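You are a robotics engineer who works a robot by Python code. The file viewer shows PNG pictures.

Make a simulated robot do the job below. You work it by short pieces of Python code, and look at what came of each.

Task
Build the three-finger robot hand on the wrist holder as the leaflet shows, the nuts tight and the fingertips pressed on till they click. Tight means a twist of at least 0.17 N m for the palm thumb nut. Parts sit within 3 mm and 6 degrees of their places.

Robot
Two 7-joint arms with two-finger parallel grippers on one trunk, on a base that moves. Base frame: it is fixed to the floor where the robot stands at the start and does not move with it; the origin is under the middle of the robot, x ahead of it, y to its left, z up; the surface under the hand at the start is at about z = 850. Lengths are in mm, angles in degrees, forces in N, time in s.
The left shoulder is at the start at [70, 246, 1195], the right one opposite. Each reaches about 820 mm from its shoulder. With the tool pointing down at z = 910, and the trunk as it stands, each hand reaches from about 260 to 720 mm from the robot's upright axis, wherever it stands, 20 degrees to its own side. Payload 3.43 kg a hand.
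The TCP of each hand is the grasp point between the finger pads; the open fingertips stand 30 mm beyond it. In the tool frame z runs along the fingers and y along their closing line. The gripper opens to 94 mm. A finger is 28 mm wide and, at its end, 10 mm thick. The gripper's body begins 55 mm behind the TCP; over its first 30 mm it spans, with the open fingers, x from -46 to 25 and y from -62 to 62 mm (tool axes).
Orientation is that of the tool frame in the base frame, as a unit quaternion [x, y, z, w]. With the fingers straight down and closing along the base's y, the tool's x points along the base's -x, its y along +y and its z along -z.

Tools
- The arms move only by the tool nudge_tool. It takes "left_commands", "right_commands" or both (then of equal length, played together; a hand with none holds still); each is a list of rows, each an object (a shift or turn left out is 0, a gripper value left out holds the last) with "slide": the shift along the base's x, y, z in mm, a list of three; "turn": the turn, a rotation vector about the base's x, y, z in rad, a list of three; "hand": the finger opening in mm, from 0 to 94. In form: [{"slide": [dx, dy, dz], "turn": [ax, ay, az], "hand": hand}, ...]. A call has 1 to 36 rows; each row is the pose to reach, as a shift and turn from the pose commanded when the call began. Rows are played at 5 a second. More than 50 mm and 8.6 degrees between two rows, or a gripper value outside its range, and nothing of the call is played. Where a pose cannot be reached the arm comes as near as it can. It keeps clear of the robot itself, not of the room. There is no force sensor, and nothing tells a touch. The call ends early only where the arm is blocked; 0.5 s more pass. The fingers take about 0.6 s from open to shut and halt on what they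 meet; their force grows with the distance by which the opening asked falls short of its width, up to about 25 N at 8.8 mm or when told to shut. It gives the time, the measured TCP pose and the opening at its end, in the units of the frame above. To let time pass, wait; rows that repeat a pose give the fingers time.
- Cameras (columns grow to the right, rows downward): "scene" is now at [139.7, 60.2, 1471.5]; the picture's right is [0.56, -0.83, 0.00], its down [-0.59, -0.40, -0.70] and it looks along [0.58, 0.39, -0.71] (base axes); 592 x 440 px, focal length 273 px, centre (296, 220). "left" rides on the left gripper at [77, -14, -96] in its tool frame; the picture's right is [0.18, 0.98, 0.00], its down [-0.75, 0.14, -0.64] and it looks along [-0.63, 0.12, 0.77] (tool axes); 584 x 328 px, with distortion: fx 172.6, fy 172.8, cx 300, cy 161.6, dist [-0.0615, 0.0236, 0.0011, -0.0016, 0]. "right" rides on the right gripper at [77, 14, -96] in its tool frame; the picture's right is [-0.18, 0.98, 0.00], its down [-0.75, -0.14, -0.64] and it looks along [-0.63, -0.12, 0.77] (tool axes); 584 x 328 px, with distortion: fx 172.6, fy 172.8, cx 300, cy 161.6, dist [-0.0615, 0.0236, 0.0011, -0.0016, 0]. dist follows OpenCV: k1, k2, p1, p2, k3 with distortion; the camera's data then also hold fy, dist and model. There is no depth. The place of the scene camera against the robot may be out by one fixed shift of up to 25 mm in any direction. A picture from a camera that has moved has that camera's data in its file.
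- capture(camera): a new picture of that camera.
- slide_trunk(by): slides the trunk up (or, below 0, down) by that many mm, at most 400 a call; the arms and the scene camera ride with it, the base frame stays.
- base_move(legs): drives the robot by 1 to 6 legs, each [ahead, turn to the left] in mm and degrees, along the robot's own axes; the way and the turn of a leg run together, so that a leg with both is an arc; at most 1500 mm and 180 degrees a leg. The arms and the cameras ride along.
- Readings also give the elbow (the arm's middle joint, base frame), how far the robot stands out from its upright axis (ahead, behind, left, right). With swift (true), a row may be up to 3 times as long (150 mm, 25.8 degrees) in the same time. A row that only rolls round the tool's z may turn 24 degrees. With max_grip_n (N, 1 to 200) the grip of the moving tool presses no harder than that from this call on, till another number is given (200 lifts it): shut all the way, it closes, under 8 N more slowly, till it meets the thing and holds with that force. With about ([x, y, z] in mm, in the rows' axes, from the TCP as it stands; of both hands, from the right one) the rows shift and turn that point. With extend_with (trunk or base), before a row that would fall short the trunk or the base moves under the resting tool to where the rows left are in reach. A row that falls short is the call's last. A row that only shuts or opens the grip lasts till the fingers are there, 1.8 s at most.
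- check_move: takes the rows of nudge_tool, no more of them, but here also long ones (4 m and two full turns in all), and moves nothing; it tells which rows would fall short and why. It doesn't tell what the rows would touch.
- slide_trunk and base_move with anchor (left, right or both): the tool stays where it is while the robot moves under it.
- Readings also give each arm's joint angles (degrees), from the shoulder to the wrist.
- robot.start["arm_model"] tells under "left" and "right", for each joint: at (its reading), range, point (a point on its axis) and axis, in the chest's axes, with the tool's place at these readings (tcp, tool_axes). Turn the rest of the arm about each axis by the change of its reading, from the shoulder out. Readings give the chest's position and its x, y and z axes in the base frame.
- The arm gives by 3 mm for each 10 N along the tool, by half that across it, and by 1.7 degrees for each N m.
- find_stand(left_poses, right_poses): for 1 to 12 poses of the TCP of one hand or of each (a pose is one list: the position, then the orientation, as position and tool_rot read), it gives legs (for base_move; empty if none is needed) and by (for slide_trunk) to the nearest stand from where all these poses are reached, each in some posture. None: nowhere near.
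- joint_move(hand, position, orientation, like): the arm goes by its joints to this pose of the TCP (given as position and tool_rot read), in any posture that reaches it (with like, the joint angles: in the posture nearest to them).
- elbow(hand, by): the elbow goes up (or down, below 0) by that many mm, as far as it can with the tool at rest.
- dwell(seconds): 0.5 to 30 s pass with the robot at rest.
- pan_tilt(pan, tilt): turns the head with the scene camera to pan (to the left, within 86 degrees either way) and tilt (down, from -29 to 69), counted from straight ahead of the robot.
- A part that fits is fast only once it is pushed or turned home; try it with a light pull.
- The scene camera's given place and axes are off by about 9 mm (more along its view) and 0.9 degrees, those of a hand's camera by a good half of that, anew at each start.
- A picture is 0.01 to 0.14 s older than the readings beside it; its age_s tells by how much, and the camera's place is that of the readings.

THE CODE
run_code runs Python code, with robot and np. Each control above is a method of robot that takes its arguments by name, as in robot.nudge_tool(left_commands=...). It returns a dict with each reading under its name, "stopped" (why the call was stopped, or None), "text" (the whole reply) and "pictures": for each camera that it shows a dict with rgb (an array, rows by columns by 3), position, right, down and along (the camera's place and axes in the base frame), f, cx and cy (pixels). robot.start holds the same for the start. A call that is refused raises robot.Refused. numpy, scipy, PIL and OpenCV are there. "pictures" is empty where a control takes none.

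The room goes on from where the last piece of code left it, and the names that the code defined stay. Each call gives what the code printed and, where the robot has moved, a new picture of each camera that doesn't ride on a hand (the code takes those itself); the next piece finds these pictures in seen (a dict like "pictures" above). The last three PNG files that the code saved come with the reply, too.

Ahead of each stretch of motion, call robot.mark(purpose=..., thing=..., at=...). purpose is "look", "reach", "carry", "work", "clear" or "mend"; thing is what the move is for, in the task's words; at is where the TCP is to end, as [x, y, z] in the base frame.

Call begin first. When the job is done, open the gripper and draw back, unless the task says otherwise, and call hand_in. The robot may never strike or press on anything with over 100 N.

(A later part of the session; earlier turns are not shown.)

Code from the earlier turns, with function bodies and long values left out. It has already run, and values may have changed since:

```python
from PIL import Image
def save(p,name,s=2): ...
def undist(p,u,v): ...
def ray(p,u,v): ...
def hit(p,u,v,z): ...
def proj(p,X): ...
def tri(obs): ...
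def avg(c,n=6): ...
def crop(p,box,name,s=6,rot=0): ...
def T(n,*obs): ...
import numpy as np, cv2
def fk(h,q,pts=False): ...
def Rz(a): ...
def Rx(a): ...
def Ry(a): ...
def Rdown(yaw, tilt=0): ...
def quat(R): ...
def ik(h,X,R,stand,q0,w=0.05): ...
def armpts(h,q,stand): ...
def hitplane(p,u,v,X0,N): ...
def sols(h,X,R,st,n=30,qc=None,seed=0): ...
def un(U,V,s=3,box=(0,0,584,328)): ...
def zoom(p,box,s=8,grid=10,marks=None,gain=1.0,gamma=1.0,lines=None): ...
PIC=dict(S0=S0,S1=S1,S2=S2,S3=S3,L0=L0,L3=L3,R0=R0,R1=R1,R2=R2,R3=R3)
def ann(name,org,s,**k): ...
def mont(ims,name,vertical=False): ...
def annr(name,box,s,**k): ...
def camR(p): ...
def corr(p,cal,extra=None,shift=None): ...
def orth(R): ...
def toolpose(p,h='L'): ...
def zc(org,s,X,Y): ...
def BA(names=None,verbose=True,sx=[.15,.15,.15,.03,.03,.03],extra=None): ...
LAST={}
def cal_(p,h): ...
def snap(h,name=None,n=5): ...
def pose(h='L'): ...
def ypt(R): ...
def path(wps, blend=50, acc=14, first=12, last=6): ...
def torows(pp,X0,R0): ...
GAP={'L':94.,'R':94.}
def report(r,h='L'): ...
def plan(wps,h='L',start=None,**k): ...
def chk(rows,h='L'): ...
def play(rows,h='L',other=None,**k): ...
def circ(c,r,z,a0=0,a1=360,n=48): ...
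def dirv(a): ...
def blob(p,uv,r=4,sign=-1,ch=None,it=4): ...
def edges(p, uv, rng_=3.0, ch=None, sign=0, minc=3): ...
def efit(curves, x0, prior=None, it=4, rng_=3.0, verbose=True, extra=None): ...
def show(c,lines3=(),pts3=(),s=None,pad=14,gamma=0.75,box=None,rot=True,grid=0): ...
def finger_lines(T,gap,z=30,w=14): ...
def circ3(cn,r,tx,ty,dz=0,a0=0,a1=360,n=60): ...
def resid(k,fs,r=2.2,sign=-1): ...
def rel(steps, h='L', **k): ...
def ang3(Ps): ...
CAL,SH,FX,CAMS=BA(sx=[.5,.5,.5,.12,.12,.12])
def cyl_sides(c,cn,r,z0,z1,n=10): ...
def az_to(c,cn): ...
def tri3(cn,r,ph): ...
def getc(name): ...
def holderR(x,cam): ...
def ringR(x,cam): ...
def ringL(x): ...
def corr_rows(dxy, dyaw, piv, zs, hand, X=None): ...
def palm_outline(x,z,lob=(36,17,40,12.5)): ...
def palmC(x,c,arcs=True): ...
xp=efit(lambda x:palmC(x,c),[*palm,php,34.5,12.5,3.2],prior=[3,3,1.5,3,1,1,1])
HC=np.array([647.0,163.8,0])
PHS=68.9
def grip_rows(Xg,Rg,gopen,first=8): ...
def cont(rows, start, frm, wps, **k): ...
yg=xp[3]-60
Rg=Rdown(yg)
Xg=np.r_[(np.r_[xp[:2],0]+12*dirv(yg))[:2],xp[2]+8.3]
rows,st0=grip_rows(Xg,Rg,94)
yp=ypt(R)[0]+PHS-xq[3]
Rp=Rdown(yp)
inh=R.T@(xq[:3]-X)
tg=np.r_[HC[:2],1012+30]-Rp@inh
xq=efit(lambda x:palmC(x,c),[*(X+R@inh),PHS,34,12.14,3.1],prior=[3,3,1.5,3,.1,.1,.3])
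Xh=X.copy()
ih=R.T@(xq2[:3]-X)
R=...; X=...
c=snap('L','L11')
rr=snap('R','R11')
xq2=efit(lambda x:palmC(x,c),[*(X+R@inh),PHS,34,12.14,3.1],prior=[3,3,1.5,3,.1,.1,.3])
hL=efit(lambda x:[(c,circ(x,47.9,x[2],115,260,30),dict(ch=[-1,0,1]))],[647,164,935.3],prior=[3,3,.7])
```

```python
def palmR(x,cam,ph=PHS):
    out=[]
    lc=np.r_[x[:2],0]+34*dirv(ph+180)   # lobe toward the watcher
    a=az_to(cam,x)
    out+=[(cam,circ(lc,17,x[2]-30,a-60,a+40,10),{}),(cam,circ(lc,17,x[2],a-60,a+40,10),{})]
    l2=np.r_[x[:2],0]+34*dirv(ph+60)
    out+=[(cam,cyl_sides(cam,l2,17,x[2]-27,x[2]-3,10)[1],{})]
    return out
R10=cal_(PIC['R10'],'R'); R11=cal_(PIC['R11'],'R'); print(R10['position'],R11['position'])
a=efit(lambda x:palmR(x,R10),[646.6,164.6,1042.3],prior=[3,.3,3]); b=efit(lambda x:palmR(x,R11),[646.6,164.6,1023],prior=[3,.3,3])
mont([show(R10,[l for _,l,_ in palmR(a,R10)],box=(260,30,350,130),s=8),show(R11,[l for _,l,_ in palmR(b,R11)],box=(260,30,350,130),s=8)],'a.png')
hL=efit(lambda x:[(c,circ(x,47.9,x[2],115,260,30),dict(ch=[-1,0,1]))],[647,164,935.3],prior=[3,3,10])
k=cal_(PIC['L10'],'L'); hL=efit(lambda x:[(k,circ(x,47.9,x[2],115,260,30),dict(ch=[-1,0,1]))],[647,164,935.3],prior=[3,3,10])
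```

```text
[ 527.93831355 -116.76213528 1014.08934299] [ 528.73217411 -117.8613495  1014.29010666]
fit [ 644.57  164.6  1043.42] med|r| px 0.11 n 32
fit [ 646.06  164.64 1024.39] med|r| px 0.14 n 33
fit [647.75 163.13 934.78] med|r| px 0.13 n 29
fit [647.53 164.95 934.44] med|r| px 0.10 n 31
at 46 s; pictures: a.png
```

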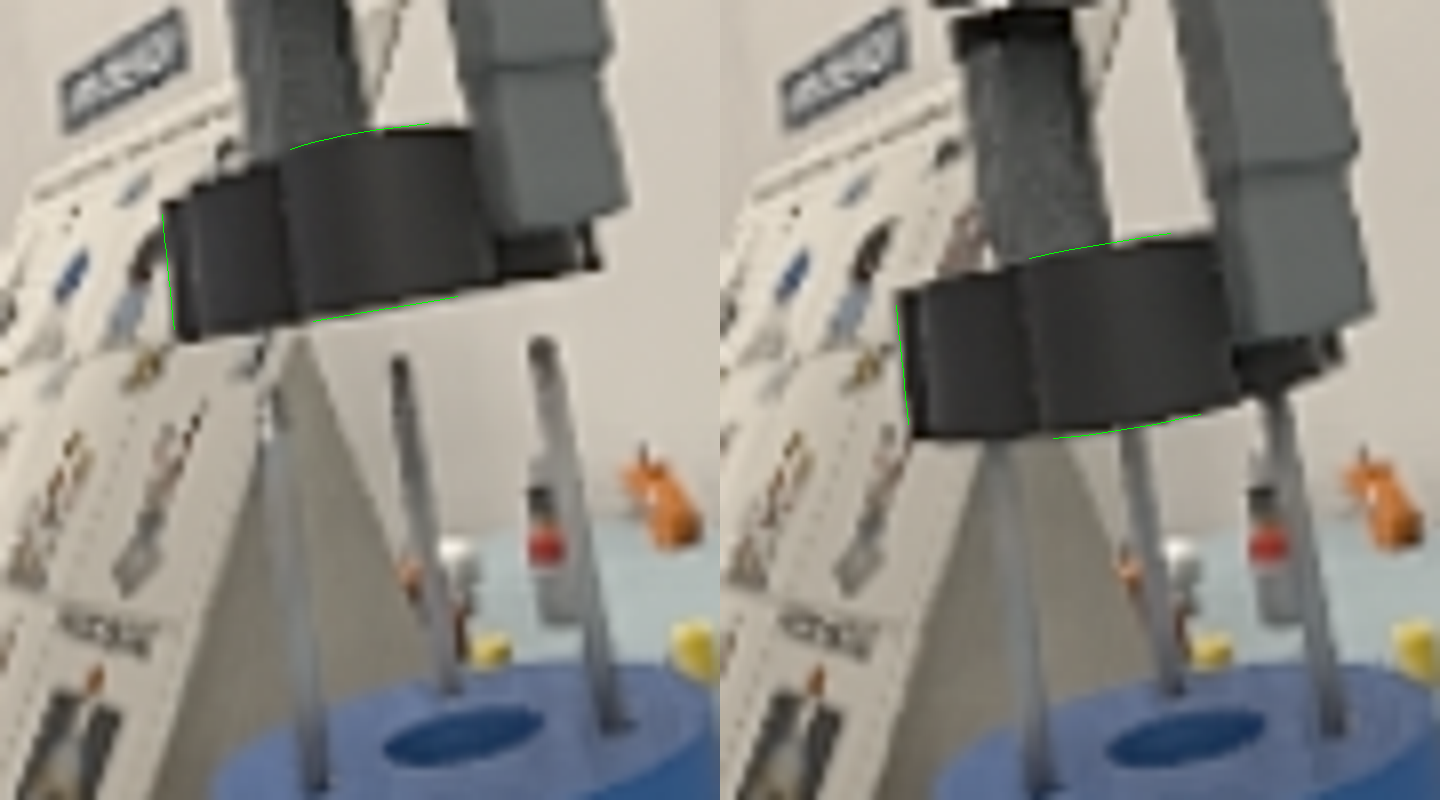

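```python
Xa=X.copy()
X,R=rel([([0.3,0,z],0) for z in [-2,-4,-6]])
print(X-Xa)
c=snap('L'); rr=snap('R')
xq2=efit(lambda x:palmC(x,c),[*(X+R@inh),PHS,34,12.14,3.1],prior=[3,3,1.5,3,.1,.1,.3]); print(R.T@(xq2[:3]-X))
hL=efit(lambda x:[(c,circ(x,47.9,x[2],115,260,30),dict(ch=[-1,0,1]))],[647,164,935.3],prior=[3,3,10])
b=efit(lambda x:palmR(x,rr),[646.6,164.6,xq2[2]+.6],prior=[3,.3,3])
```

```text
t 47.0 stopped None | TCP [ 658.74  164.64 1031.65] (8.94, [-0.11, -0.03]) gap 79.3 | q [149.3, -5.7, 38.9, 123.6, -19.0, -37.0, 105.0] elbow [637.7, 363.6, 1487.8] chest [335.3, 284.2, 1256.9]
[-0.04119807  0.02885307 -0.02372646]
fit [ 646.94  163.06 1023.84   69.14   33.99   12.26    3.29] med|r| px 0.20 n 138
[11.88837687  0.28147382  7.82868431]
fit [647.65 163.17 935.3 ] med|r| px 0.13 n 29
fit [ 645.94  164.63 1024.35] med|r| px 0.11 n 33
at 47 s; pictures: scene
```

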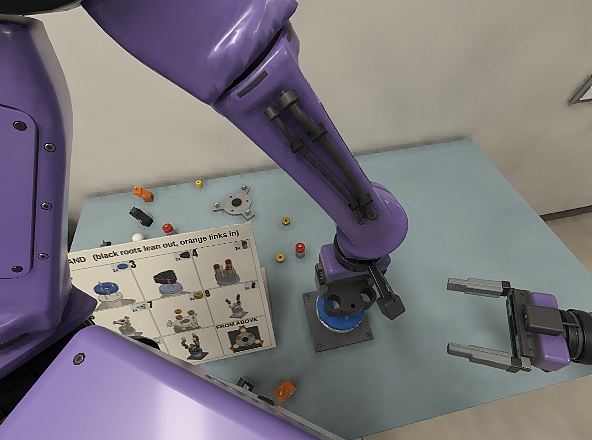

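```python
c=snap('L',None,12)
hA=np.r_[(np.r_[xq2[:2],0]+31*dirv(xq2[3]+120))[:2],xq2[2]]
ln=[circ(hA,3.2,hA[2]),circ(hA,3.2,1002.5),circ(hA,3.2,993.8),circ(hA,3.2,935.3)]
a=show(c,ln,gamma=1,s=14,pad=10); b=show(c,[],[hA,np.r_[hA[:2],935]],gamma=1,s=14,pad=14)
k=cal_(PIC['L8'],'L')
d=show(k,[],[[616,159,935],[616,159,1003]],gamma=.8,s=9,pad=16)
k2=cal_(PIC['R10'],'R')
e=show(k2,[],[[666,140,1003],[616,159,1003],[616,159,980]],gamma=.8,s=14,pad=8)
mont([a,b,d],'a.png'); e.save('b.png')
```

```text
at 47 s; pictures: a.png, b.png
```

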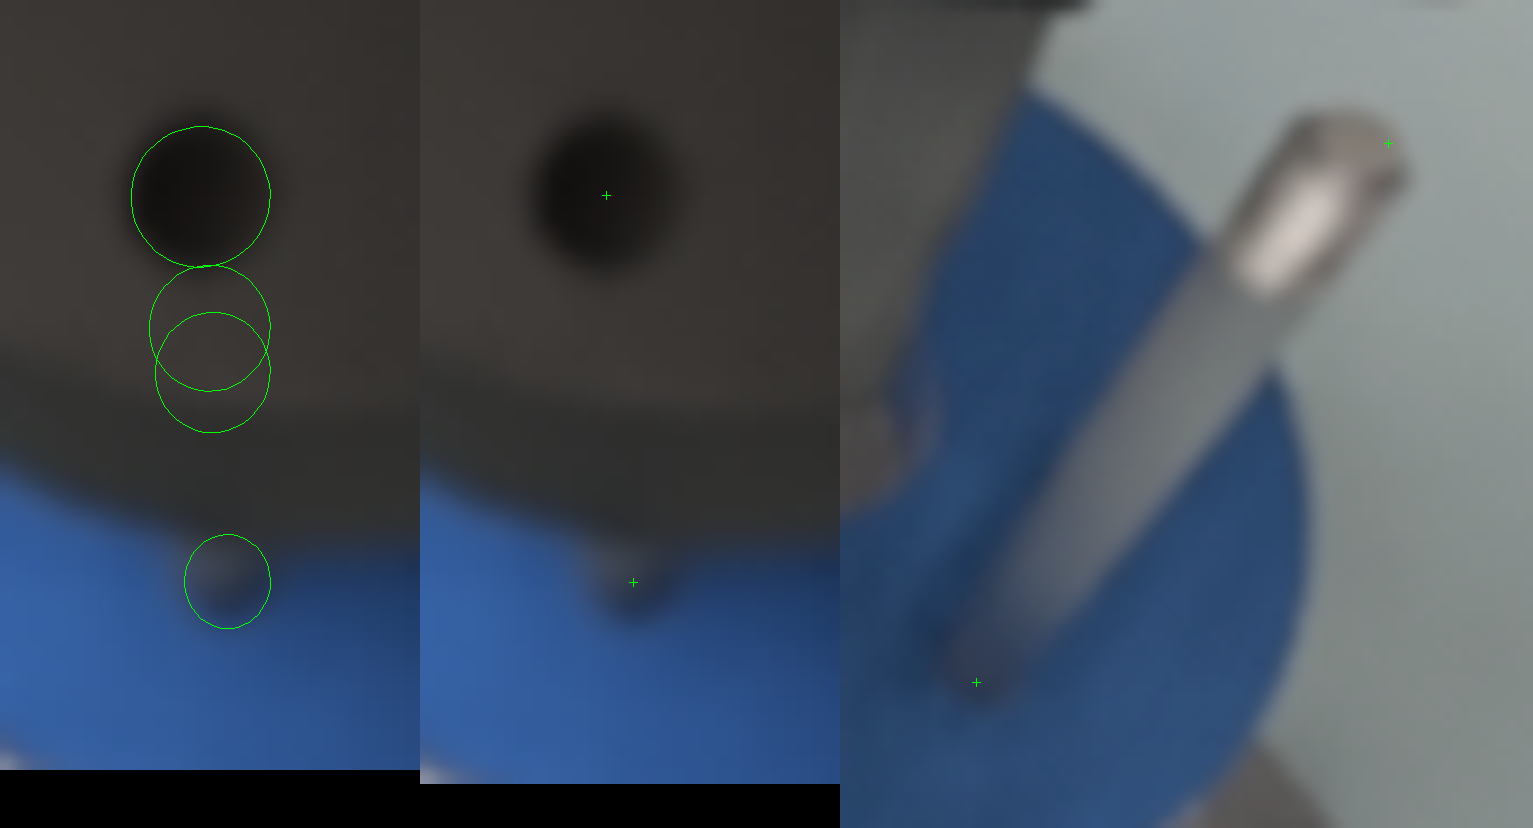

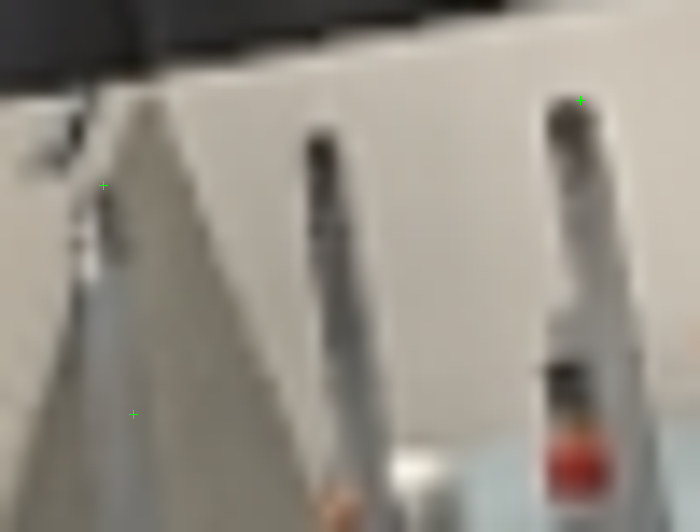

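```python
k=cal_(PIC['L8'],'L')
def st8(x):
    out=[]
    for a in (x[2],x[2]+120):
        p_=np.r_[x[:2],0]+31*dirv(a)
        out+=[(k,l,{}) for l in cyl_sides(k,p_,x[3],940,985 if a>100 else 980,16)]
    return out
y=efit(st8,[647.3,163.3,68.9,2.8],prior=[3,3,3,1],rng_=2.5)
y2=efit(lambda x:[(k,circ(x,47.9,x[2],a0,a1,20),dict(ch=[-1,0,1])) for a0,a1 in [(-130,-70),(-10,30)]]+[(k,circ(x,47.9,x[2]-14,120,200,20),dict(ch=[-1,0,1]))],[647,164,935.3],prior=[3,3,1])
a=show(k,[l for _,l,_ in st8(y)]+[circ(y2,47.9,y2[2])],s=7,gamma=.7)
for nm,kk in [('now',c),('L10',cal_(PIC['L10'],'L'))]:
    hL=efit(lambda x:[(kk,circ(x,47.9,x[2],115,260,30),dict(ch=[-1,0,1]))],[647,164,935.3],prior=[3,3,1])
    sa=efit(lambda x:[(kk,circ(x,x[2],hL[2],100,280,16),dict(ch=[-1,0,1]))],[616.8,158.9+(hL[1]-163.1),3.2],prior=[2,2,.5],rng_=2)
    print(nm,'A from ring centre',(sa[:2]-hL[:2]).round(2),np.degrees(np.arctan2(*(sa[:2]-hL[:2])[::-1]))%120)
print('hole A',hA)
mont([a,show(kk,[circ(sa,sa[2],hL[2])],s=14)],'a.png')
```

```text
fit [647.76 163.88  69.84   3.02] med|r| px 0.10 n 65
fit [648.29 162.86 934.39] med|r| px 0.23 n 55
fit [647.65 163.2  935.2 ] med|r| px 0.12 n 29
fit [617.54 158.75   3.73] med|r| px 0.09 n 19
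now A from ring centre [-30.11  -4.44] 68.39069259110067
fit [647.5  164.92 935.08] med|r| px 0.12 n 31
fit [616.97 160.39   3.53] med|r| px 0.03 n 19
L10 A from ring centre [-30.54  -4.54] 68.44829844037346
hole A [ 616.33636198  158.1390037  1023.84059212]
at 47 s; pictures: a.png
```

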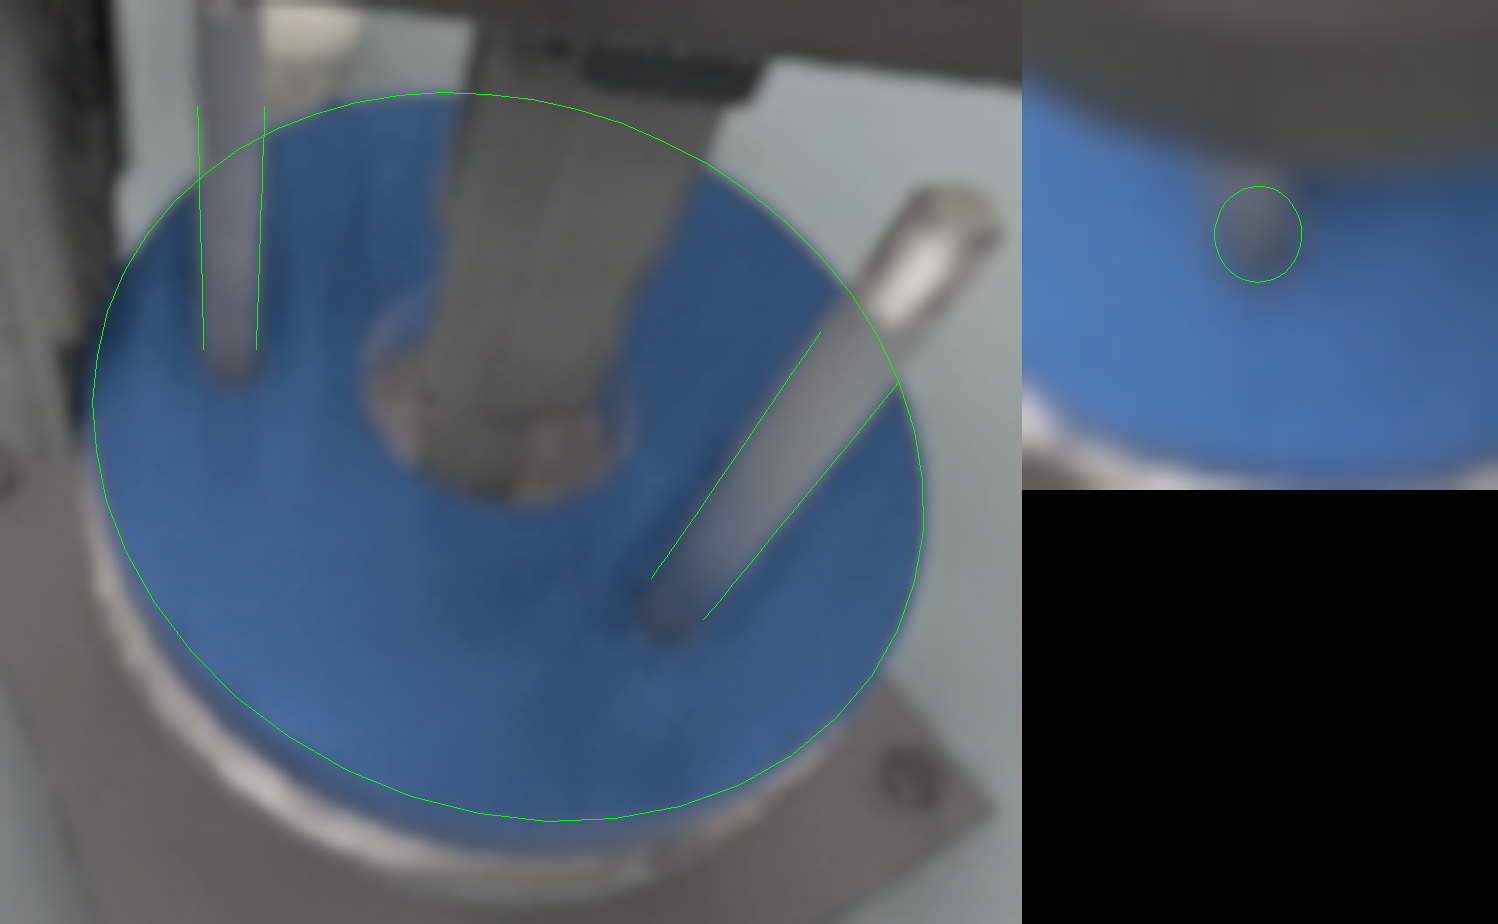

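```python
robot.mark(purpose='mend',thing='palm',at=[659.5,165,1033])
X,R=rel([([0,0,5],0),([0.2,0.1,10],0),([0.5,0.35,10.6],0)])
def palm_rel():
    c=snap('L',None,8); X,R=c['T']
    xq2=efit(lambda x:palmC(x,c),[*(X+R@inh),PHS,34,12.2,3.2],prior=[3,3,1.5,3,.1,.1,.3],verbose=False)
    hL=efit(lambda x:[(c,circ(x,47.9,x[2],115,260,30),dict(ch=[-1,0,1]))],[647.5,164,935.2],prior=[3,3,1],verbose=False)
    sa=efit(lambda x:[(c,circ(x,x[2],hL[2],100,280,16),dict(ch=[-1,0,1]))],[hL[0]-30.4,hL[1]-4.5,3.5],prior=[2,2,.5],rng_=2,verbose=False)
    hA=np.r_[xq2[:2],0]+31*dirv(xq2[3]+120)
    print('palm',xq2.round(2),'inh',(R.T@(xq2[:3]-X)).round(2),'ring-palm',(hL[:2]-xq2[:2]).round(2),'studA-holeA',(sa[:2]-hA[:2]).round(2),'ring z',hL[2].round(2))
palm_rel()
```

```text
t 48.1 stopped None | TCP [ 659.2   167.31 1033.38] (8.94, [-0.02, -0.23]) gap 79.3 | q [150.0, -5.3, 38.8, 124.3, -18.9, -36.7, 104.8] elbow [634.0, 365.9, 1494.5] chest [337.7, 283.3, 1257.0]
palm [ 647.47  165.71 1025.49   69.21   34.     12.27    3.3 ] inh [11.83  0.27  7.9 ] ring-palm [-0.35 -0.63] studA-holeA [ 0.38 -0.09] ring z 935.13
at 48 s; pictures: scene
```

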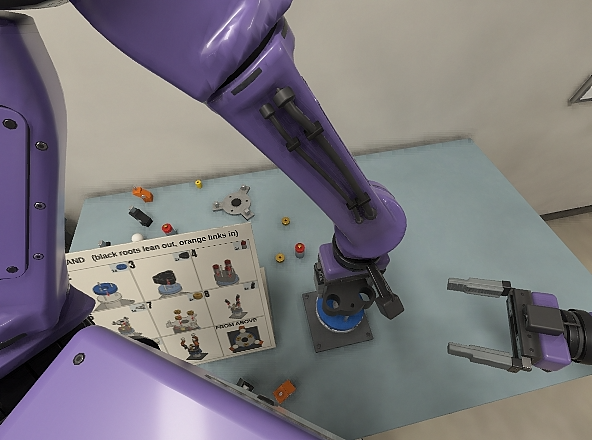

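```python
Xa=X.copy()
robot.mark(purpose='carry',thing='palm',at=[659,166,973])
X,R=rel([([0,-0.3,-1.5],0),([0.1,-0.3,-2.7],0),([0.6,-0.3,-3.0],0),([0,0.3,-3.3],0),([-0.6,-0.3,-3.6],0),([0,-0.9,-3.9],0),([0.1,-0.3,-5],0),([0.1,-0.3,-7],0)])
print(X-Xa); palm_rel()
```

```text
t 50.0 stopped None | TCP [ 660.09  166.52 1031.23] (8.96, [-0.14, 0.0]) gap 79.3 | q [149.5, -5.8, 38.8, 123.7, -18.7, -36.9, 104.7] elbow [635.8, 358.5, 1492.8] chest [337.3, 283.7, 1256.4]
[ 0.88903967 -0.78927677 -2.15055172]
palm [ 648.35  164.98 1023.34   69.14   34.     12.26    3.28] inh [11.82  0.3   7.91] ring-palm [-0.08  0.06] studA-holeA [0.34 0.45] ring z 935.02
at 50 s; pictures: scene
```

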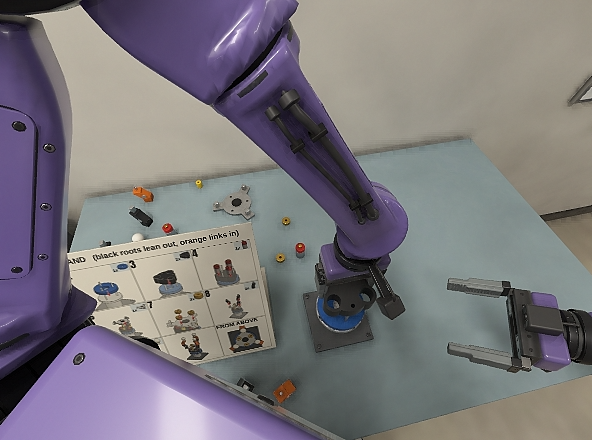

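```python
def seg(a,b,n=20): return np.linspace(a,b,n)
def plate(x,k,parts):
    P_=lambda u,v:np.array([x[0],x[1],x[4]])+u*dirv(x[2])+v*dirv(x[2]+90)
    h=x[3]; D=dict(front=seg(P_(-h,-55),P_(-h,55),30),left=seg(P_(-58,h),P_(-15,h),14),right=seg(P_(-58,-h),P_(-15,-h),14),leftall=seg(P_(-58,h),P_(55,h),30),rightall=seg(P_(-58,-h),P_(55,-h),30))
    return [(k,D[p_],{}) for p_ in parts]
c=snap('L',None,10); X,R=c['T']
ims=[]
for k,parts in [(c,['front','left','right']),(cal_(PIC['L10'],'L'),['front','left','right']),(cal_(PIC['L7'],'L'),['front','leftall']),(CAMS['S3'],['front','leftall','rightall'])]:
    y=efit(lambda x:plate(x,k,parts),[647.5,164.2,9,65,858],prior=[3,3,3,.5,1],rng_=2.5)
    ims.append(show(k,[l for _,l,_ in plate(y,k,parts)],s=5))
mont(ims[:3],'a.png')
xq2=efit(lambda x:palmC(x,c),[*(X+R@inh),PHS,34,12.2,3.2],prior=[3,3,1.5,3,.1,.1,.3])
for kk in (c,getc('L9')):
    x0=xq2 if kk is c else xp
    Hs=[]
    for j in range(3):
        p0=np.r_[x0[:2],0]+31*dirv(x0[3]+120*j)
        y=efit(lambda x:[(kk,circ(x,x[2],x0[2],0,360,24),{})],[*p0[:2],3.2],verbose=False,rng_=2); Hs.append(y)
    print(np.round(Hs,2).tolist(),ang3(Hs),np.mean(Hs,0)[:2]-x0[:2])
```

```text
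fit [648.25 166.84   9.45  66.17 858.54] med|r| px 0.12 n 60
fit [647.07 166.72   9.41  65.84 858.42] med|r| px 0.10 n 63
fit [646.82 164.77   9.28  65.03 858.  ] med|r| px 0.11 n 63
fit [646.44 164.79   9.01  66.03 858.15] med|r| px 0.16 n 90
fit [ 648.35  164.98 1023.34   69.16   34.02   12.28    3.3 ] med|r| px 0.20 n 137
[[659.39, 194.16, 2.97], [617.84, 160.14, 3.37], [667.96, 140.92, 3.38]] (np.float64(-50.84209931406744), np.float64(31.042083545866557)) [0.04974597 0.09734538]
[[912.19, 162.34, 2.98], [858.83, 166.89, 3.19], [881.42, 118.13, 3.06]] (np.float64(25.04770566836757), np.float64(31.017682573764194)) [-1.56491518e-02  7.89312957e-05]
at 50 s; pictures: a.png
```

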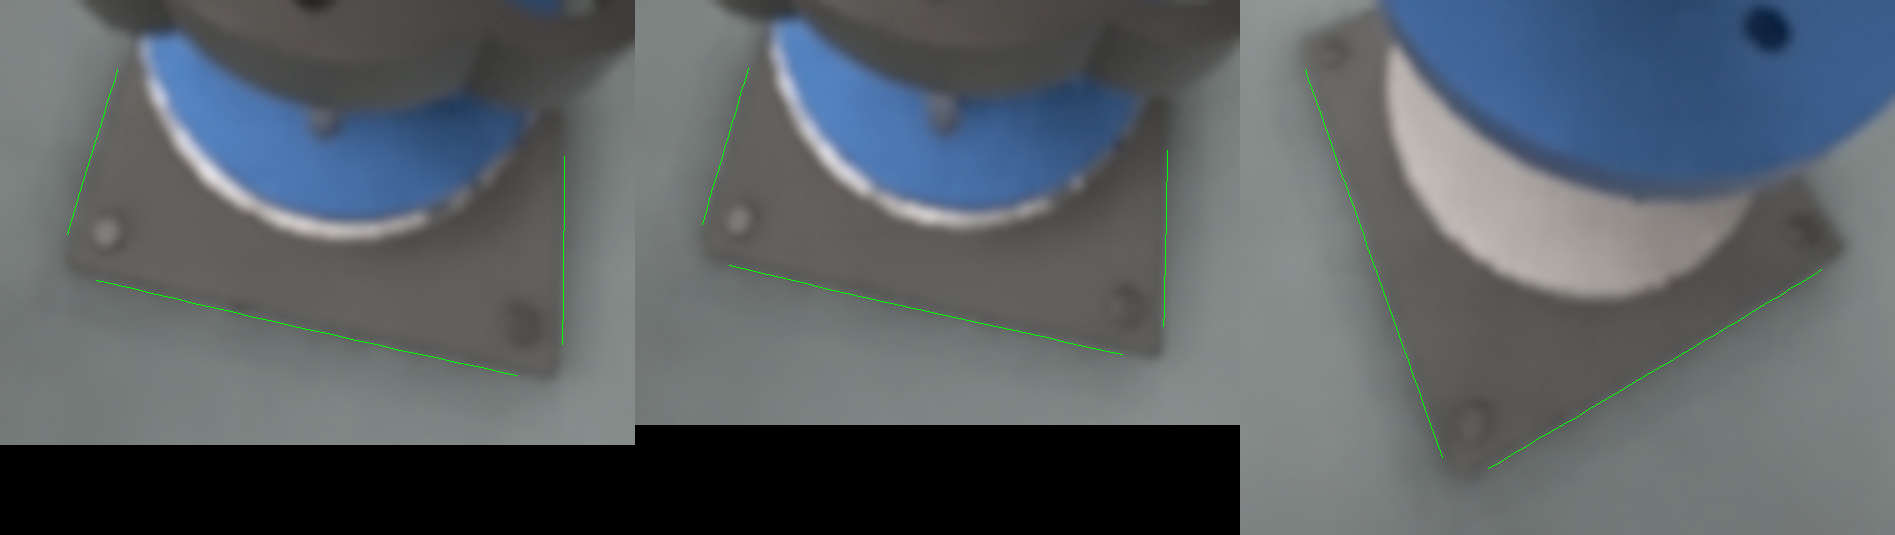

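```python
ims=[]
for nm,k,a0,a1 in [('now',c,125,250),('L10',cal_(PIC['L10'],'L'),125,250),('L8',cal_(PIC['L8'],'L'),110,215),('L7',cal_(PIC['L7'],'L'),85,215)]:
    y=efit(lambda x:[(k,circ(x,x[3],x[2],a0,a1,40),dict(ch=[1,.3,0],sign=-1))],[647.8,165,915 if nm!='L7' else 921,50],prior=[3,3,1,.3],rng_=2.0)
    ims.append(show(k,[circ(y,y[3],y[2],a0,a1)],s=8,gamma=0.8))
    hs=[hit(k,*blob(k,proj(k,FX[f]+[0.5,1,0])[0],6,1 if (f=='hs1' and nm in('now','L10')) else -1),860.5) for f in ('hs1','hs2')] if nm!='L8' else None
    if hs: print(nm,np.round(hs,2).tolist(),((hs[0]+hs[1])/2+55*dirv(9.3)).round(2))
mont([Image.fromarray(np.array(i)) for i in ims[:2]],'a.png'); mont(ims[2:],'b.png')
```

```text
fit [651.14 166.27 914.67  49.81] med|r| px 0.13 n 43
now [[584.35, 212.58, 860.5], [602.62, 101.73, 860.5]] [647.76 166.05 860.5 ]
fit [649.97 166.2  914.33  49.34] med|r| px 0.16 n 44
L10 [[583.71, 212.42, 860.5], [602.95, 98.62, 860.5]] [647.61 164.41 860.5 ]
fit [652.14 154.81 916.36  50.15] med|r| px 0.39 n 30
fit [647.8 165.  921.   50. ] med|r| px 0.00 n 4
L7 [[586.7, 207.43, 860.5], [601.18, 97.13, 860.5]] [648.22 161.16 860.5 ]
at 50 s; pictures: a.png, b.png
```

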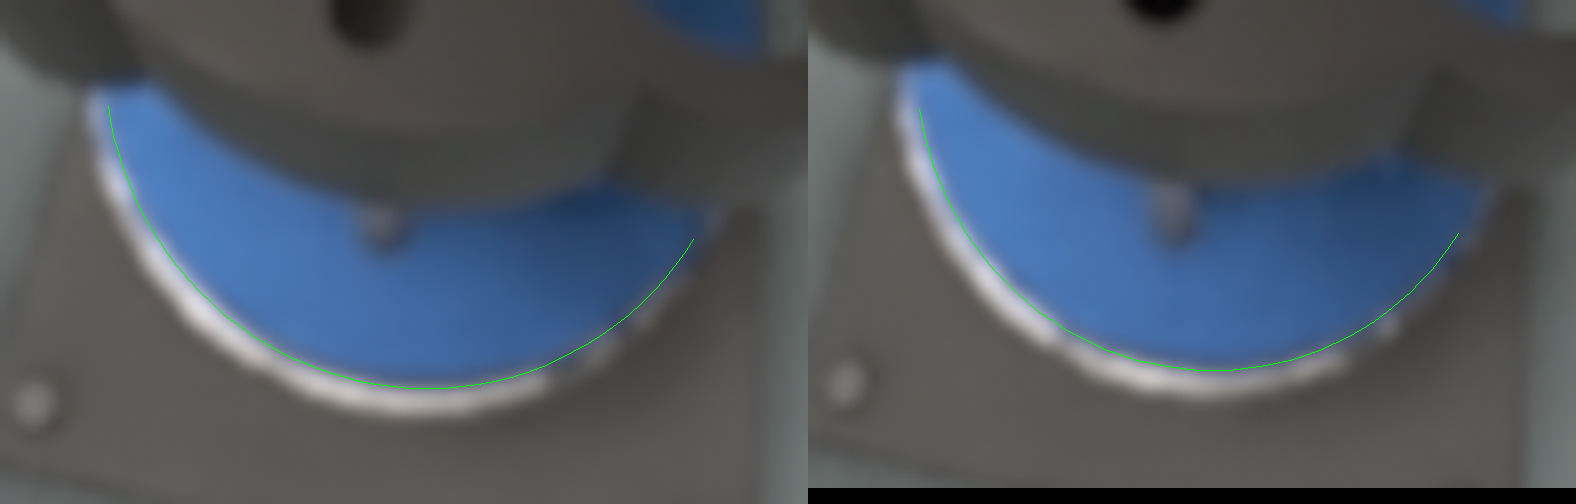

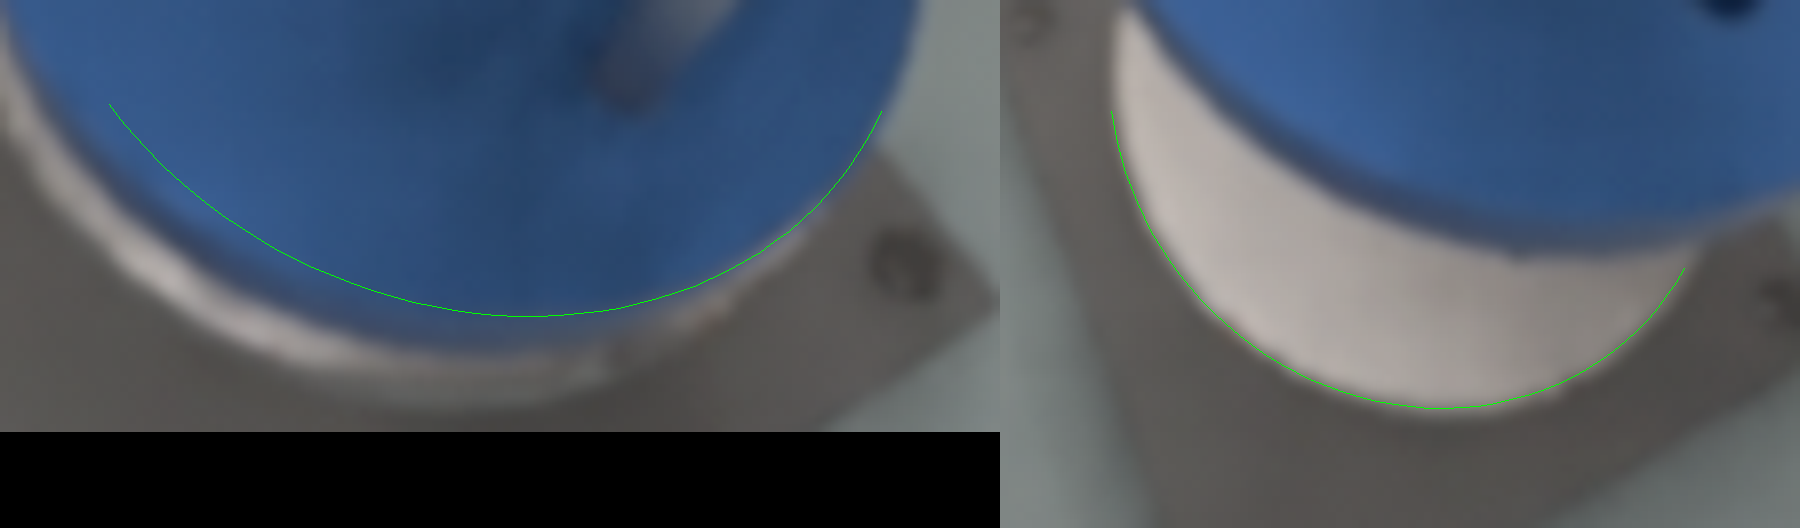

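```python
y=efit(lambda x:[(c,circ(x,x[3],x[2],125,235,40),dict(ch=[1,.3,0],sign=1))],[647.8,165,921,50.5],prior=[3,3,.5,.3],rng_=3.0)
Xa=X.copy()
X,R=rel(corr_rows([0,0.3],0.1,xq2,[5.8],0)+corr_rows([-0.3,1.2],0.25,xq2,[5.8,4.2,2.5,0.5,-1],0))
print(X-Xa); palm_rel()
```

```text
fit [648.9  165.91 921.2   51.11] med|r| px 0.10 n 44
t 51.4 stopped None | TCP [ 660.1   166.5  1031.23] (8.95, [-0.13, -0.0]) gap 79.3 | q [149.2, -5.2, 39.0, 123.8, -19.7, -37.2, 105.7] elbow [638.8, 363.6, 1491.2] chest [337.2, 283.3, 1256.1]
[ 0.0060284  -0.02435965 -0.00202615]
palm [ 648.3   164.92 1023.44   69.13   34.01   12.26    3.29] inh [11.88  0.27  7.81] ring-palm [-0.03  0.1 ] studA-holeA [0.3  0.49] ring z 934.95
at 51 s; pictures: scene
```

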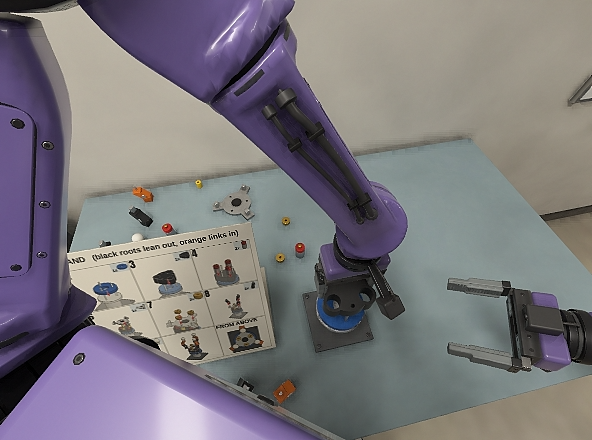

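```python
Xa=X.copy()
X,R=rel([([0,0,5],0),([0,0,8],0),([0,0,8],0)])
print(X-Xa); palm_rel()
c=snap('L',None,8)
y=efit(lambda x:[(c,circ(x,x[3],x[2],125,235,40),dict(ch=[1,.3,0],sign=1))],[648,166,921,51],prior=[3,3,.5,.3],rng_=3.0)
y=efit(lambda x:plate(x,c,['front','left','right']),[647.5,166,9,66,858],prior=[3,3,3,.5,1],rng_=2.5)
print(LAST['r']['text'])
```

```text
t 52.1 stopped None | TCP [ 659.36  164.78 1032.79] (8.97, [0.09, -0.27]) gap 79.3 | q [149.9, -5.2, 39.3, 124.3, -19.5, -37.0, 105.8] elbow [636.4, 364.9, 1492.8] chest [338.4, 282.5, 1255.8]
[-0.73722416 -1.71633001  1.5659223 ]
palm [ 647.59  163.15 1024.96   69.27   33.98   12.25    3.33] inh [11.89  0.26  7.82] ring-palm [ 0.85 -0.08] studA-holeA [1.61 0.43] ring z 934.74
fit [649.13 164.11 921.07  51.1 ] med|r| px 0.08 n 44
fit [648.91 164.83   9.42  66.59 858.42] med|r| px 0.16 n 63
time_s: 52.1
left_position: [658.7, 166.7, 1033.4]
left_tool_rot: [-0.077, 0.997, -0.001, 0.001]
left_finger_gap: 79.3
left_joint angles: [149.9, -5.2, 39.3, 124.3, -19.5, -37.0, 105.8]
left_elbow: [636.4, 364.9, 1492.8]
right_position: [580.7, -14.0, 1053.0]
right_tool_rot: [-0.465, 0.661, 0.337, 0.482]
right_finger_gap: 94.2
right_joint angles: [84.6, 85.7, 68.4, 125.3, 142.3, 57.6, 61.2]
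right_elbow: [218.4, -249.0, 1242.1]
left joints allow a turn about the tool's z of: [340.0, -70.0]
trunk travel left (down, up): [-836.0, 4.0]
robot x, y, heading: [333.9, 283.6, -25.2]
stands out: [421.0, 272.0, 309.0, 601.0]
chest position: [338.4, 282.5, 1255.8]
chest axes: [[0.9051, -0.4253, 0.0001], [0.4253, 0.9051, 0.0001], [-0.0001, -0.0001, 1.0]]
head pan, tilt: [22.0, 54.9]
at 52 s; pictures: scene
```

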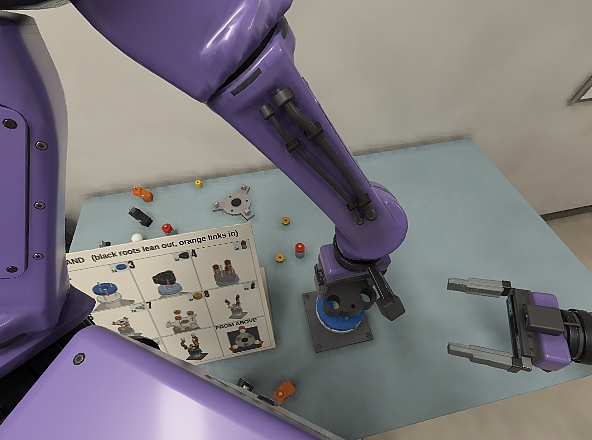

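```python
rr=snap('R','R12',12)
EV=np.array([0.93,-0.368,0]); VV=np.array([0.368,0.93,0])
def studsR(x,cam,z0=945,z1=988):
    cn=HC+x[0]*EV; out=[]
    for j,p_ in enumerate(tri3(cn,31,69.2)):
        if j==0: continue
        out+=[(cam,l,{}) for l in cyl_sides(cam,p_,x[1],z0,z1,24)]
    return out
def palmR2(x,cam):
    cn=HC+x[0]*EV; a=az_to(cam,cn); out=[]
    lc=cn+34*dirv(69.2+180)
    out+=[(cam,circ(lc,17,x[1]-30,a-60,a+40,10),{}),(cam,circ(lc,17,x[1],a-60,a+40,10),{})]
    out+=[(cam,cyl_sides(cam,cn+34*dirv(129.2),17+x[2],x[1]-27,x[1]-3,12)[1],{})]
    out+=[(cam,cyl_sides(cam,cn+34*dirv(9.2),17+x[2],x[1]-28.5,x[1]-22,6)[0],{})]
    return out
ims=[]
for nm,z in [('R10',1043),('R11',1024),('R12',1025.5)]:
    k=cal_(PIC[nm],'R')
    a=efit(lambda x:studsR(x,k),[-1.5,3],prior=[3,.5],rng_=1.5,verbose=False); b=efit(lambda x:palmR2(x,k),[-1.5,z,0],prior=[3,3,.5],rng_=2,verbose=False)
    rg=efit(lambda x:ringR(np.r_[(HC+x[0]*EV+x[2]*VV)[:2],x[1]],k),[-1,935.3,4],prior=[3,3,3],rng_=2,verbose=False)
    print(nm,'studs',a.round(2),'palm',b.round(2),'ring',rg.round(2),'| palm-studs %.2f ring-studs %.2f dz %.2f'%(b[0]-a[0],rg[0]-a[0],b[1]-rg[1]))
    ims.append(show(k,[l for _,l,_ in studsR(a,k)+palmR2(b,k)],box=(265,25,345,120),s=8))
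mont(ims,'a.png')
```

```text
R10 studs [-2.1   2.83] palm [-1.94000e+00  1.04343e+03  3.80000e-01] ring [ -1.52 934.75   4.72] | palm-studs 0.16 ring-studs 0.58 dz 108.68
R11 studs [-0.73  2.86] palm [-3.20000e-01  1.02437e+03  6.80000e-01] ring [-3.0000e-01  9.3482e+02  3.5000e+00] | palm-studs 0.40 ring-studs 0.42 dz 89.56
R12 studs [-0.43  2.83] palm [-2.90000e-01  1.02506e+03  5.80000e-01] ring [4.000e-02 9.342e+02 3.920e+00] | palm-studs 0.14 ring-studs 0.47 dz 90.86
at 52 s; pictures: a.png
```

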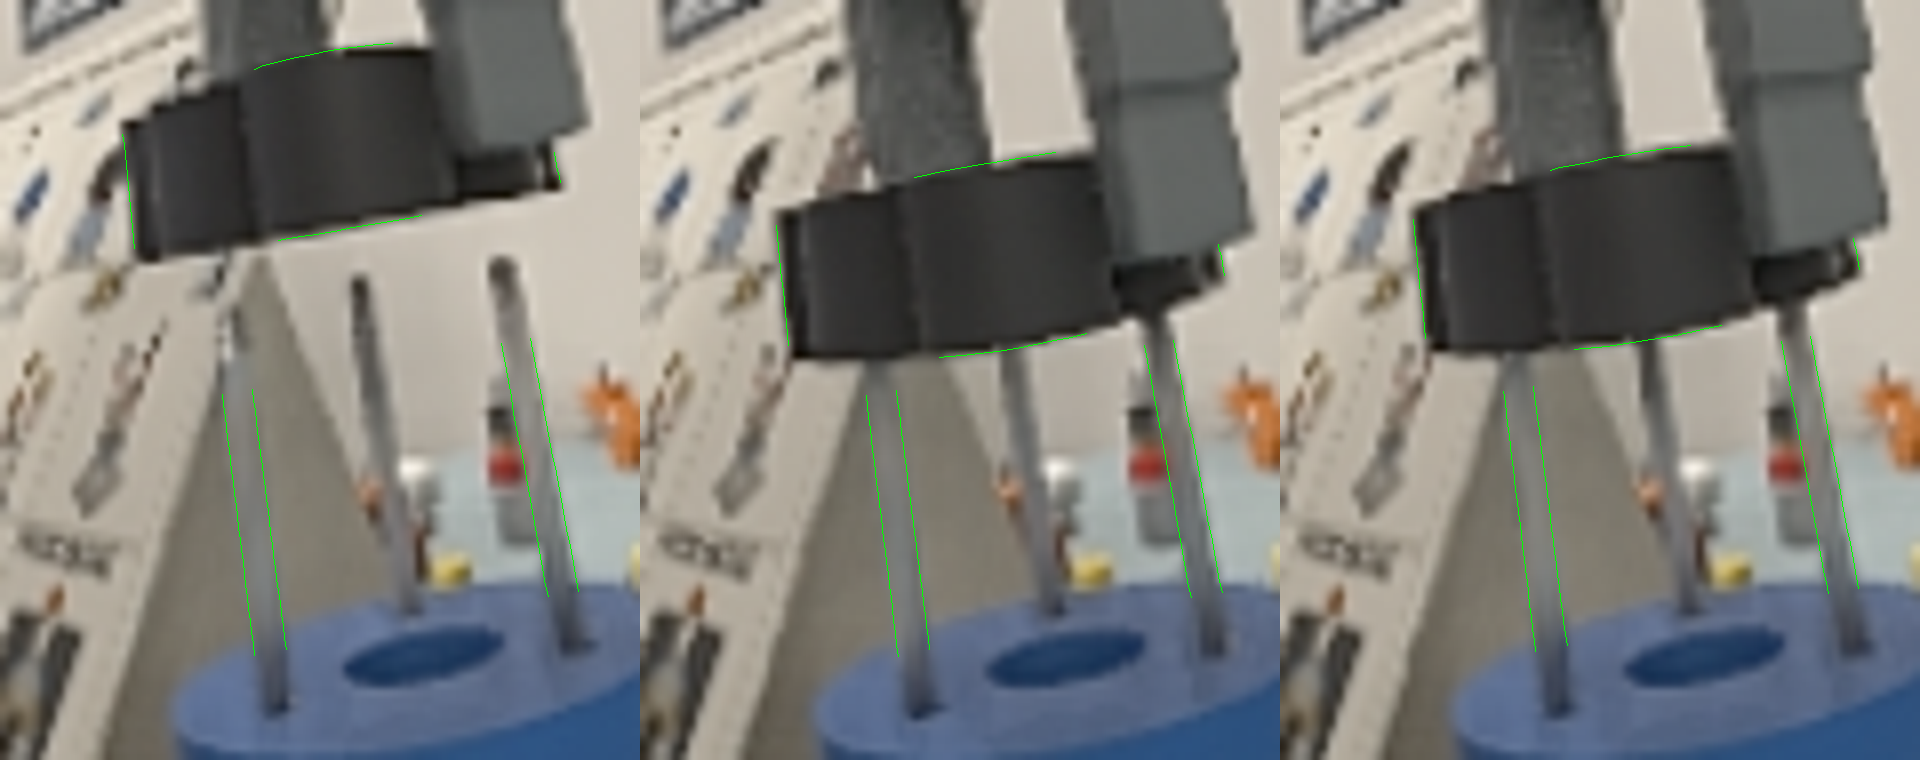

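```python
k=cal_(PIC['L4'],'L'); print([efit(lambda x:[(k,circ(x,x[2],865,0,360,24),{})],[*FX[f][:2],3.4],verbose=False,rng_=2)[2].round(2) for f in ('rhA','rhB','rhC')])
Xa=X.copy()
robot.mark(purpose='carry',thing='palm',at=[659,167,973])
c0=0.9*VV
steps=[(c0+[0,0,-1],0),(c0+[0,0,-2.8],0)]
for i in range(12):
    r_=0.6+0.11*i; steps.append((c0+r_*dirv(70+60*i)+[0,0,-3.0],0))
steps+=[(c0+[0,0,-3.0],0),(c0+[0,0,-5.5],0)]
X,R=rel(steps)
print(X-Xa); palm_rel()
def sideR(z,name=None):
    k=snap('R',name,10)
    a=efit(lambda x:studsR(x,k,945,min(988,z-35)),[-1,3],prior=[3,.5],rng_=1.5,verbose=False); b=efit(lambda x:palmR2(x,k),[-1,z,0],prior=[3,3,.5],rng_=2,verbose=False)
    rg=efit(lambda x:ringR(np.r_[(HC+x[0]*EV+x[2]*VV)[:2],x[1]],k),[-1,935,4],prior=[3,3,3],rng_=2,verbose=False)
    print('palm-studs %.2f ring-studs %.2f dz %.2f'%(b[0]-a[0],rg[0]-a[0],b[1]-rg[1]))
sideR(X[2]-7.5)
```

```text
[np.float64(3.06), np.float64(3.03), np.float64(3.07)]
t 55.7 stopped None | TCP [ 660.24  165.98 1026.4 ] (8.92, [0.0, -0.23]) gap 79.3 | q [149.3, -5.9, 38.6, 124.3, -19.8, -35.7, 105.2] elbow [637.5, 363.4, 1492.1] chest [338.6, 282.3, 1255.9]
[ 0.8816534   1.19691175 -6.39187942]
palm [ 648.5   164.37 1018.49   69.17   34.     12.26    3.28] inh [11.84  0.26  7.92] ring-palm [-0.12 -1.22] studA-holeA [ 0.35 -0.79] ring z 934.31
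palm-studs 0.62 ring-studs 0.60 dz 86.10
at 56 s; pictures: scene
```

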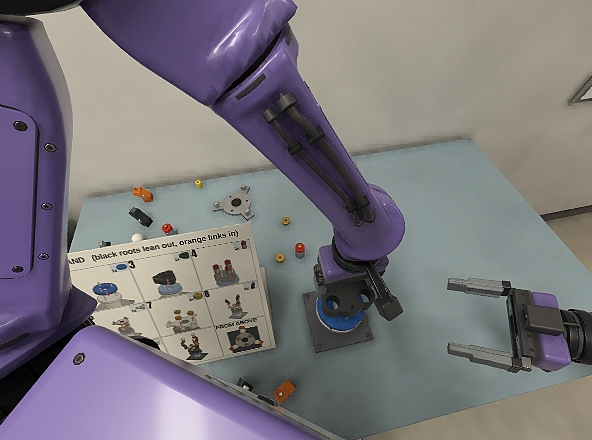

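```python
Xa=X.copy()
X,R=rel([([0,0,z],0) for z in [-6,-16,-28,-40,-48,-53,-56]])
print(X-Xa)
c=snap('L','L11'); rr=snap('R','R11')
xq2=efit(lambda x:palmC(x,c),[*(X+R@inh),PHS,34,12.14,3.1],prior=[3,3,1.5,3,.1,.1,.3]); print(R.T@(xq2[:3]-X))
mont([show(c,box=(170,20,400,200),s=4,gamma=0.5),show(rr,box=(240,0,360,130),s=6)],'a.png')
```

```text
t 57.3 stopped None | TCP [659.46 166.36 973.11] (8.94, [-0.1, -0.13]) gap 79.3 | q [141.9, -12.9, 34.7, 121.8, -24.8, -26.6, 105.3] elbow [643.4, 322.9, 1460.0] chest [338.3, 282.5, 1256.2]
[ -0.78439567   0.38222188 -53.29240662]
fit [648.39 164.97 964.28  68.94  34.36  12.29   2.33] med|r| px 0.29 n 108
[11.12816193  0.35695033  8.84861371]
at 57 s; pictures: scene, a.png
```

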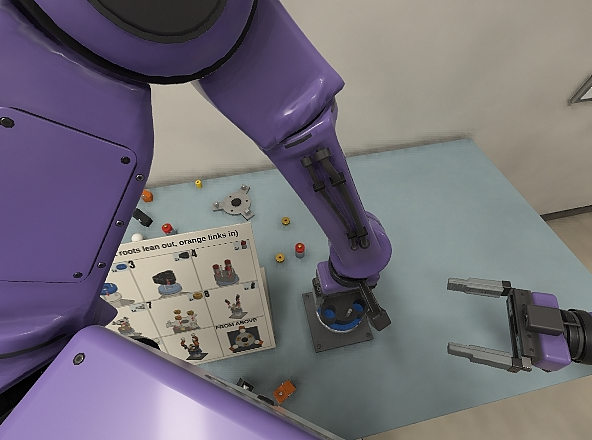

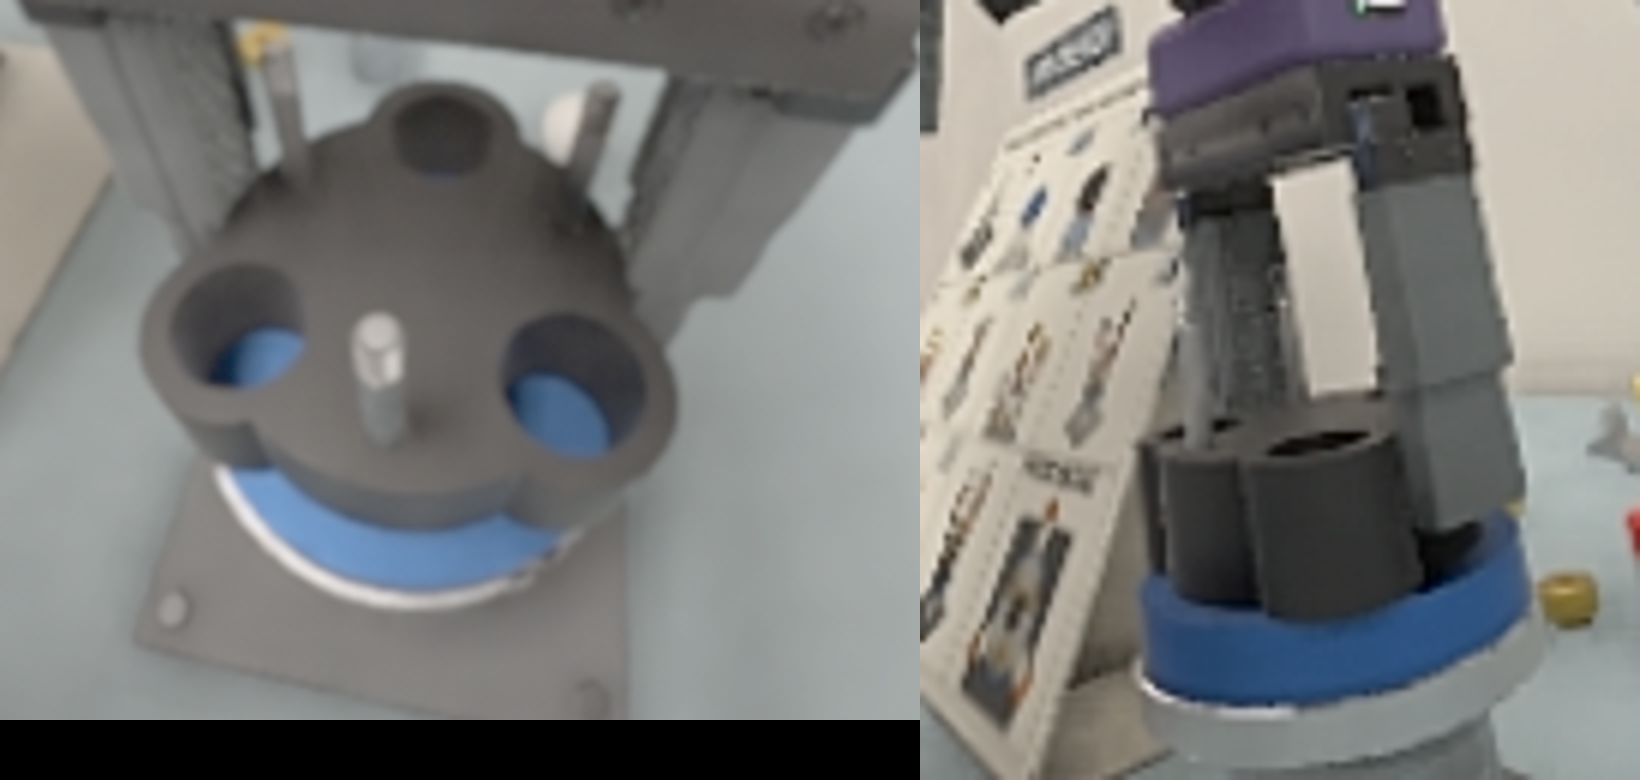

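```python
def ptop(c,x0,z):
    return efit(lambda x:[(c,circ(x,x[2],z,0,360,24),{})],x0,verbose=False,rng_=2)
tops=[hit(c,*zc((170,20),4,4*230-X_,4*180-Y_),1002) for X_,Y_ in [(378,330),(277,50),(603,88)]]
print(np.round(tops,2),np.mean(tops,0),ang3(tops))
HC=np.array([647.8,164.6,0]); PHS=69.2
X0,R0_=pose(); GAP['L']=94
Rg=Rdown(-20.8); g0=FX['m2']
robot.mark(purpose='clear',thing='palm',at=[659,166,1050])
rows=[dict(slide=[0,0,1.5],hand=94)]+plan([(X0+[0,0,85],R0_,94,35,18),(np.r_[g0[:2]-[30,10],1045],Rg,60,40),(np.r_[g0[:2],940],Rg,46,30)],first=8,last=3)
print(len(rows)); robot.mark(purpose='reach',thing='motor',at=[round(g0[0]),round(g0[1]),912])
X,R=play(rows)
c=snap('L','L12')
show(c,[circ(g0,11.5,851.5),circ(g0,11.5,893)]+finger_lines(c['T'],46,z=27,w=13.5),[g0],s=10,gamma=.7).save('a.png')
rr=snap('R','R13'); mont([show(getc('R7'),[],[g0,np.r_[g0[:2],851.5],np.r_[g0[:2],881],np.r_[g0[:2],893]],s=14),show(rr,box=(240,0,360,130),s=6)],'b.png')
```

```text
[[ 617.16  160.   1002.  ]
 [ 658.39  193.41 1002.  ]
 [ 667.14  140.95 1002.  ]] [ 647.56236004  164.78676804 1002.        ] (np.float64(-50.794281803432035), np.float64(30.740264216807276))
13
t 60.7 stopped None | TCP [811.58 238.9  938.72] (-20.87, [-0.0, -0.07]) gap 46.5 | q [126.4, 13.4, 22.3, 110.3, -46.0, -36.8, 68.1] elbow [751.5, 421.9, 1400.9] chest [338.6, 282.4, 1256.0]
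at 61 s; pictures: scene, a.png, b.png
```

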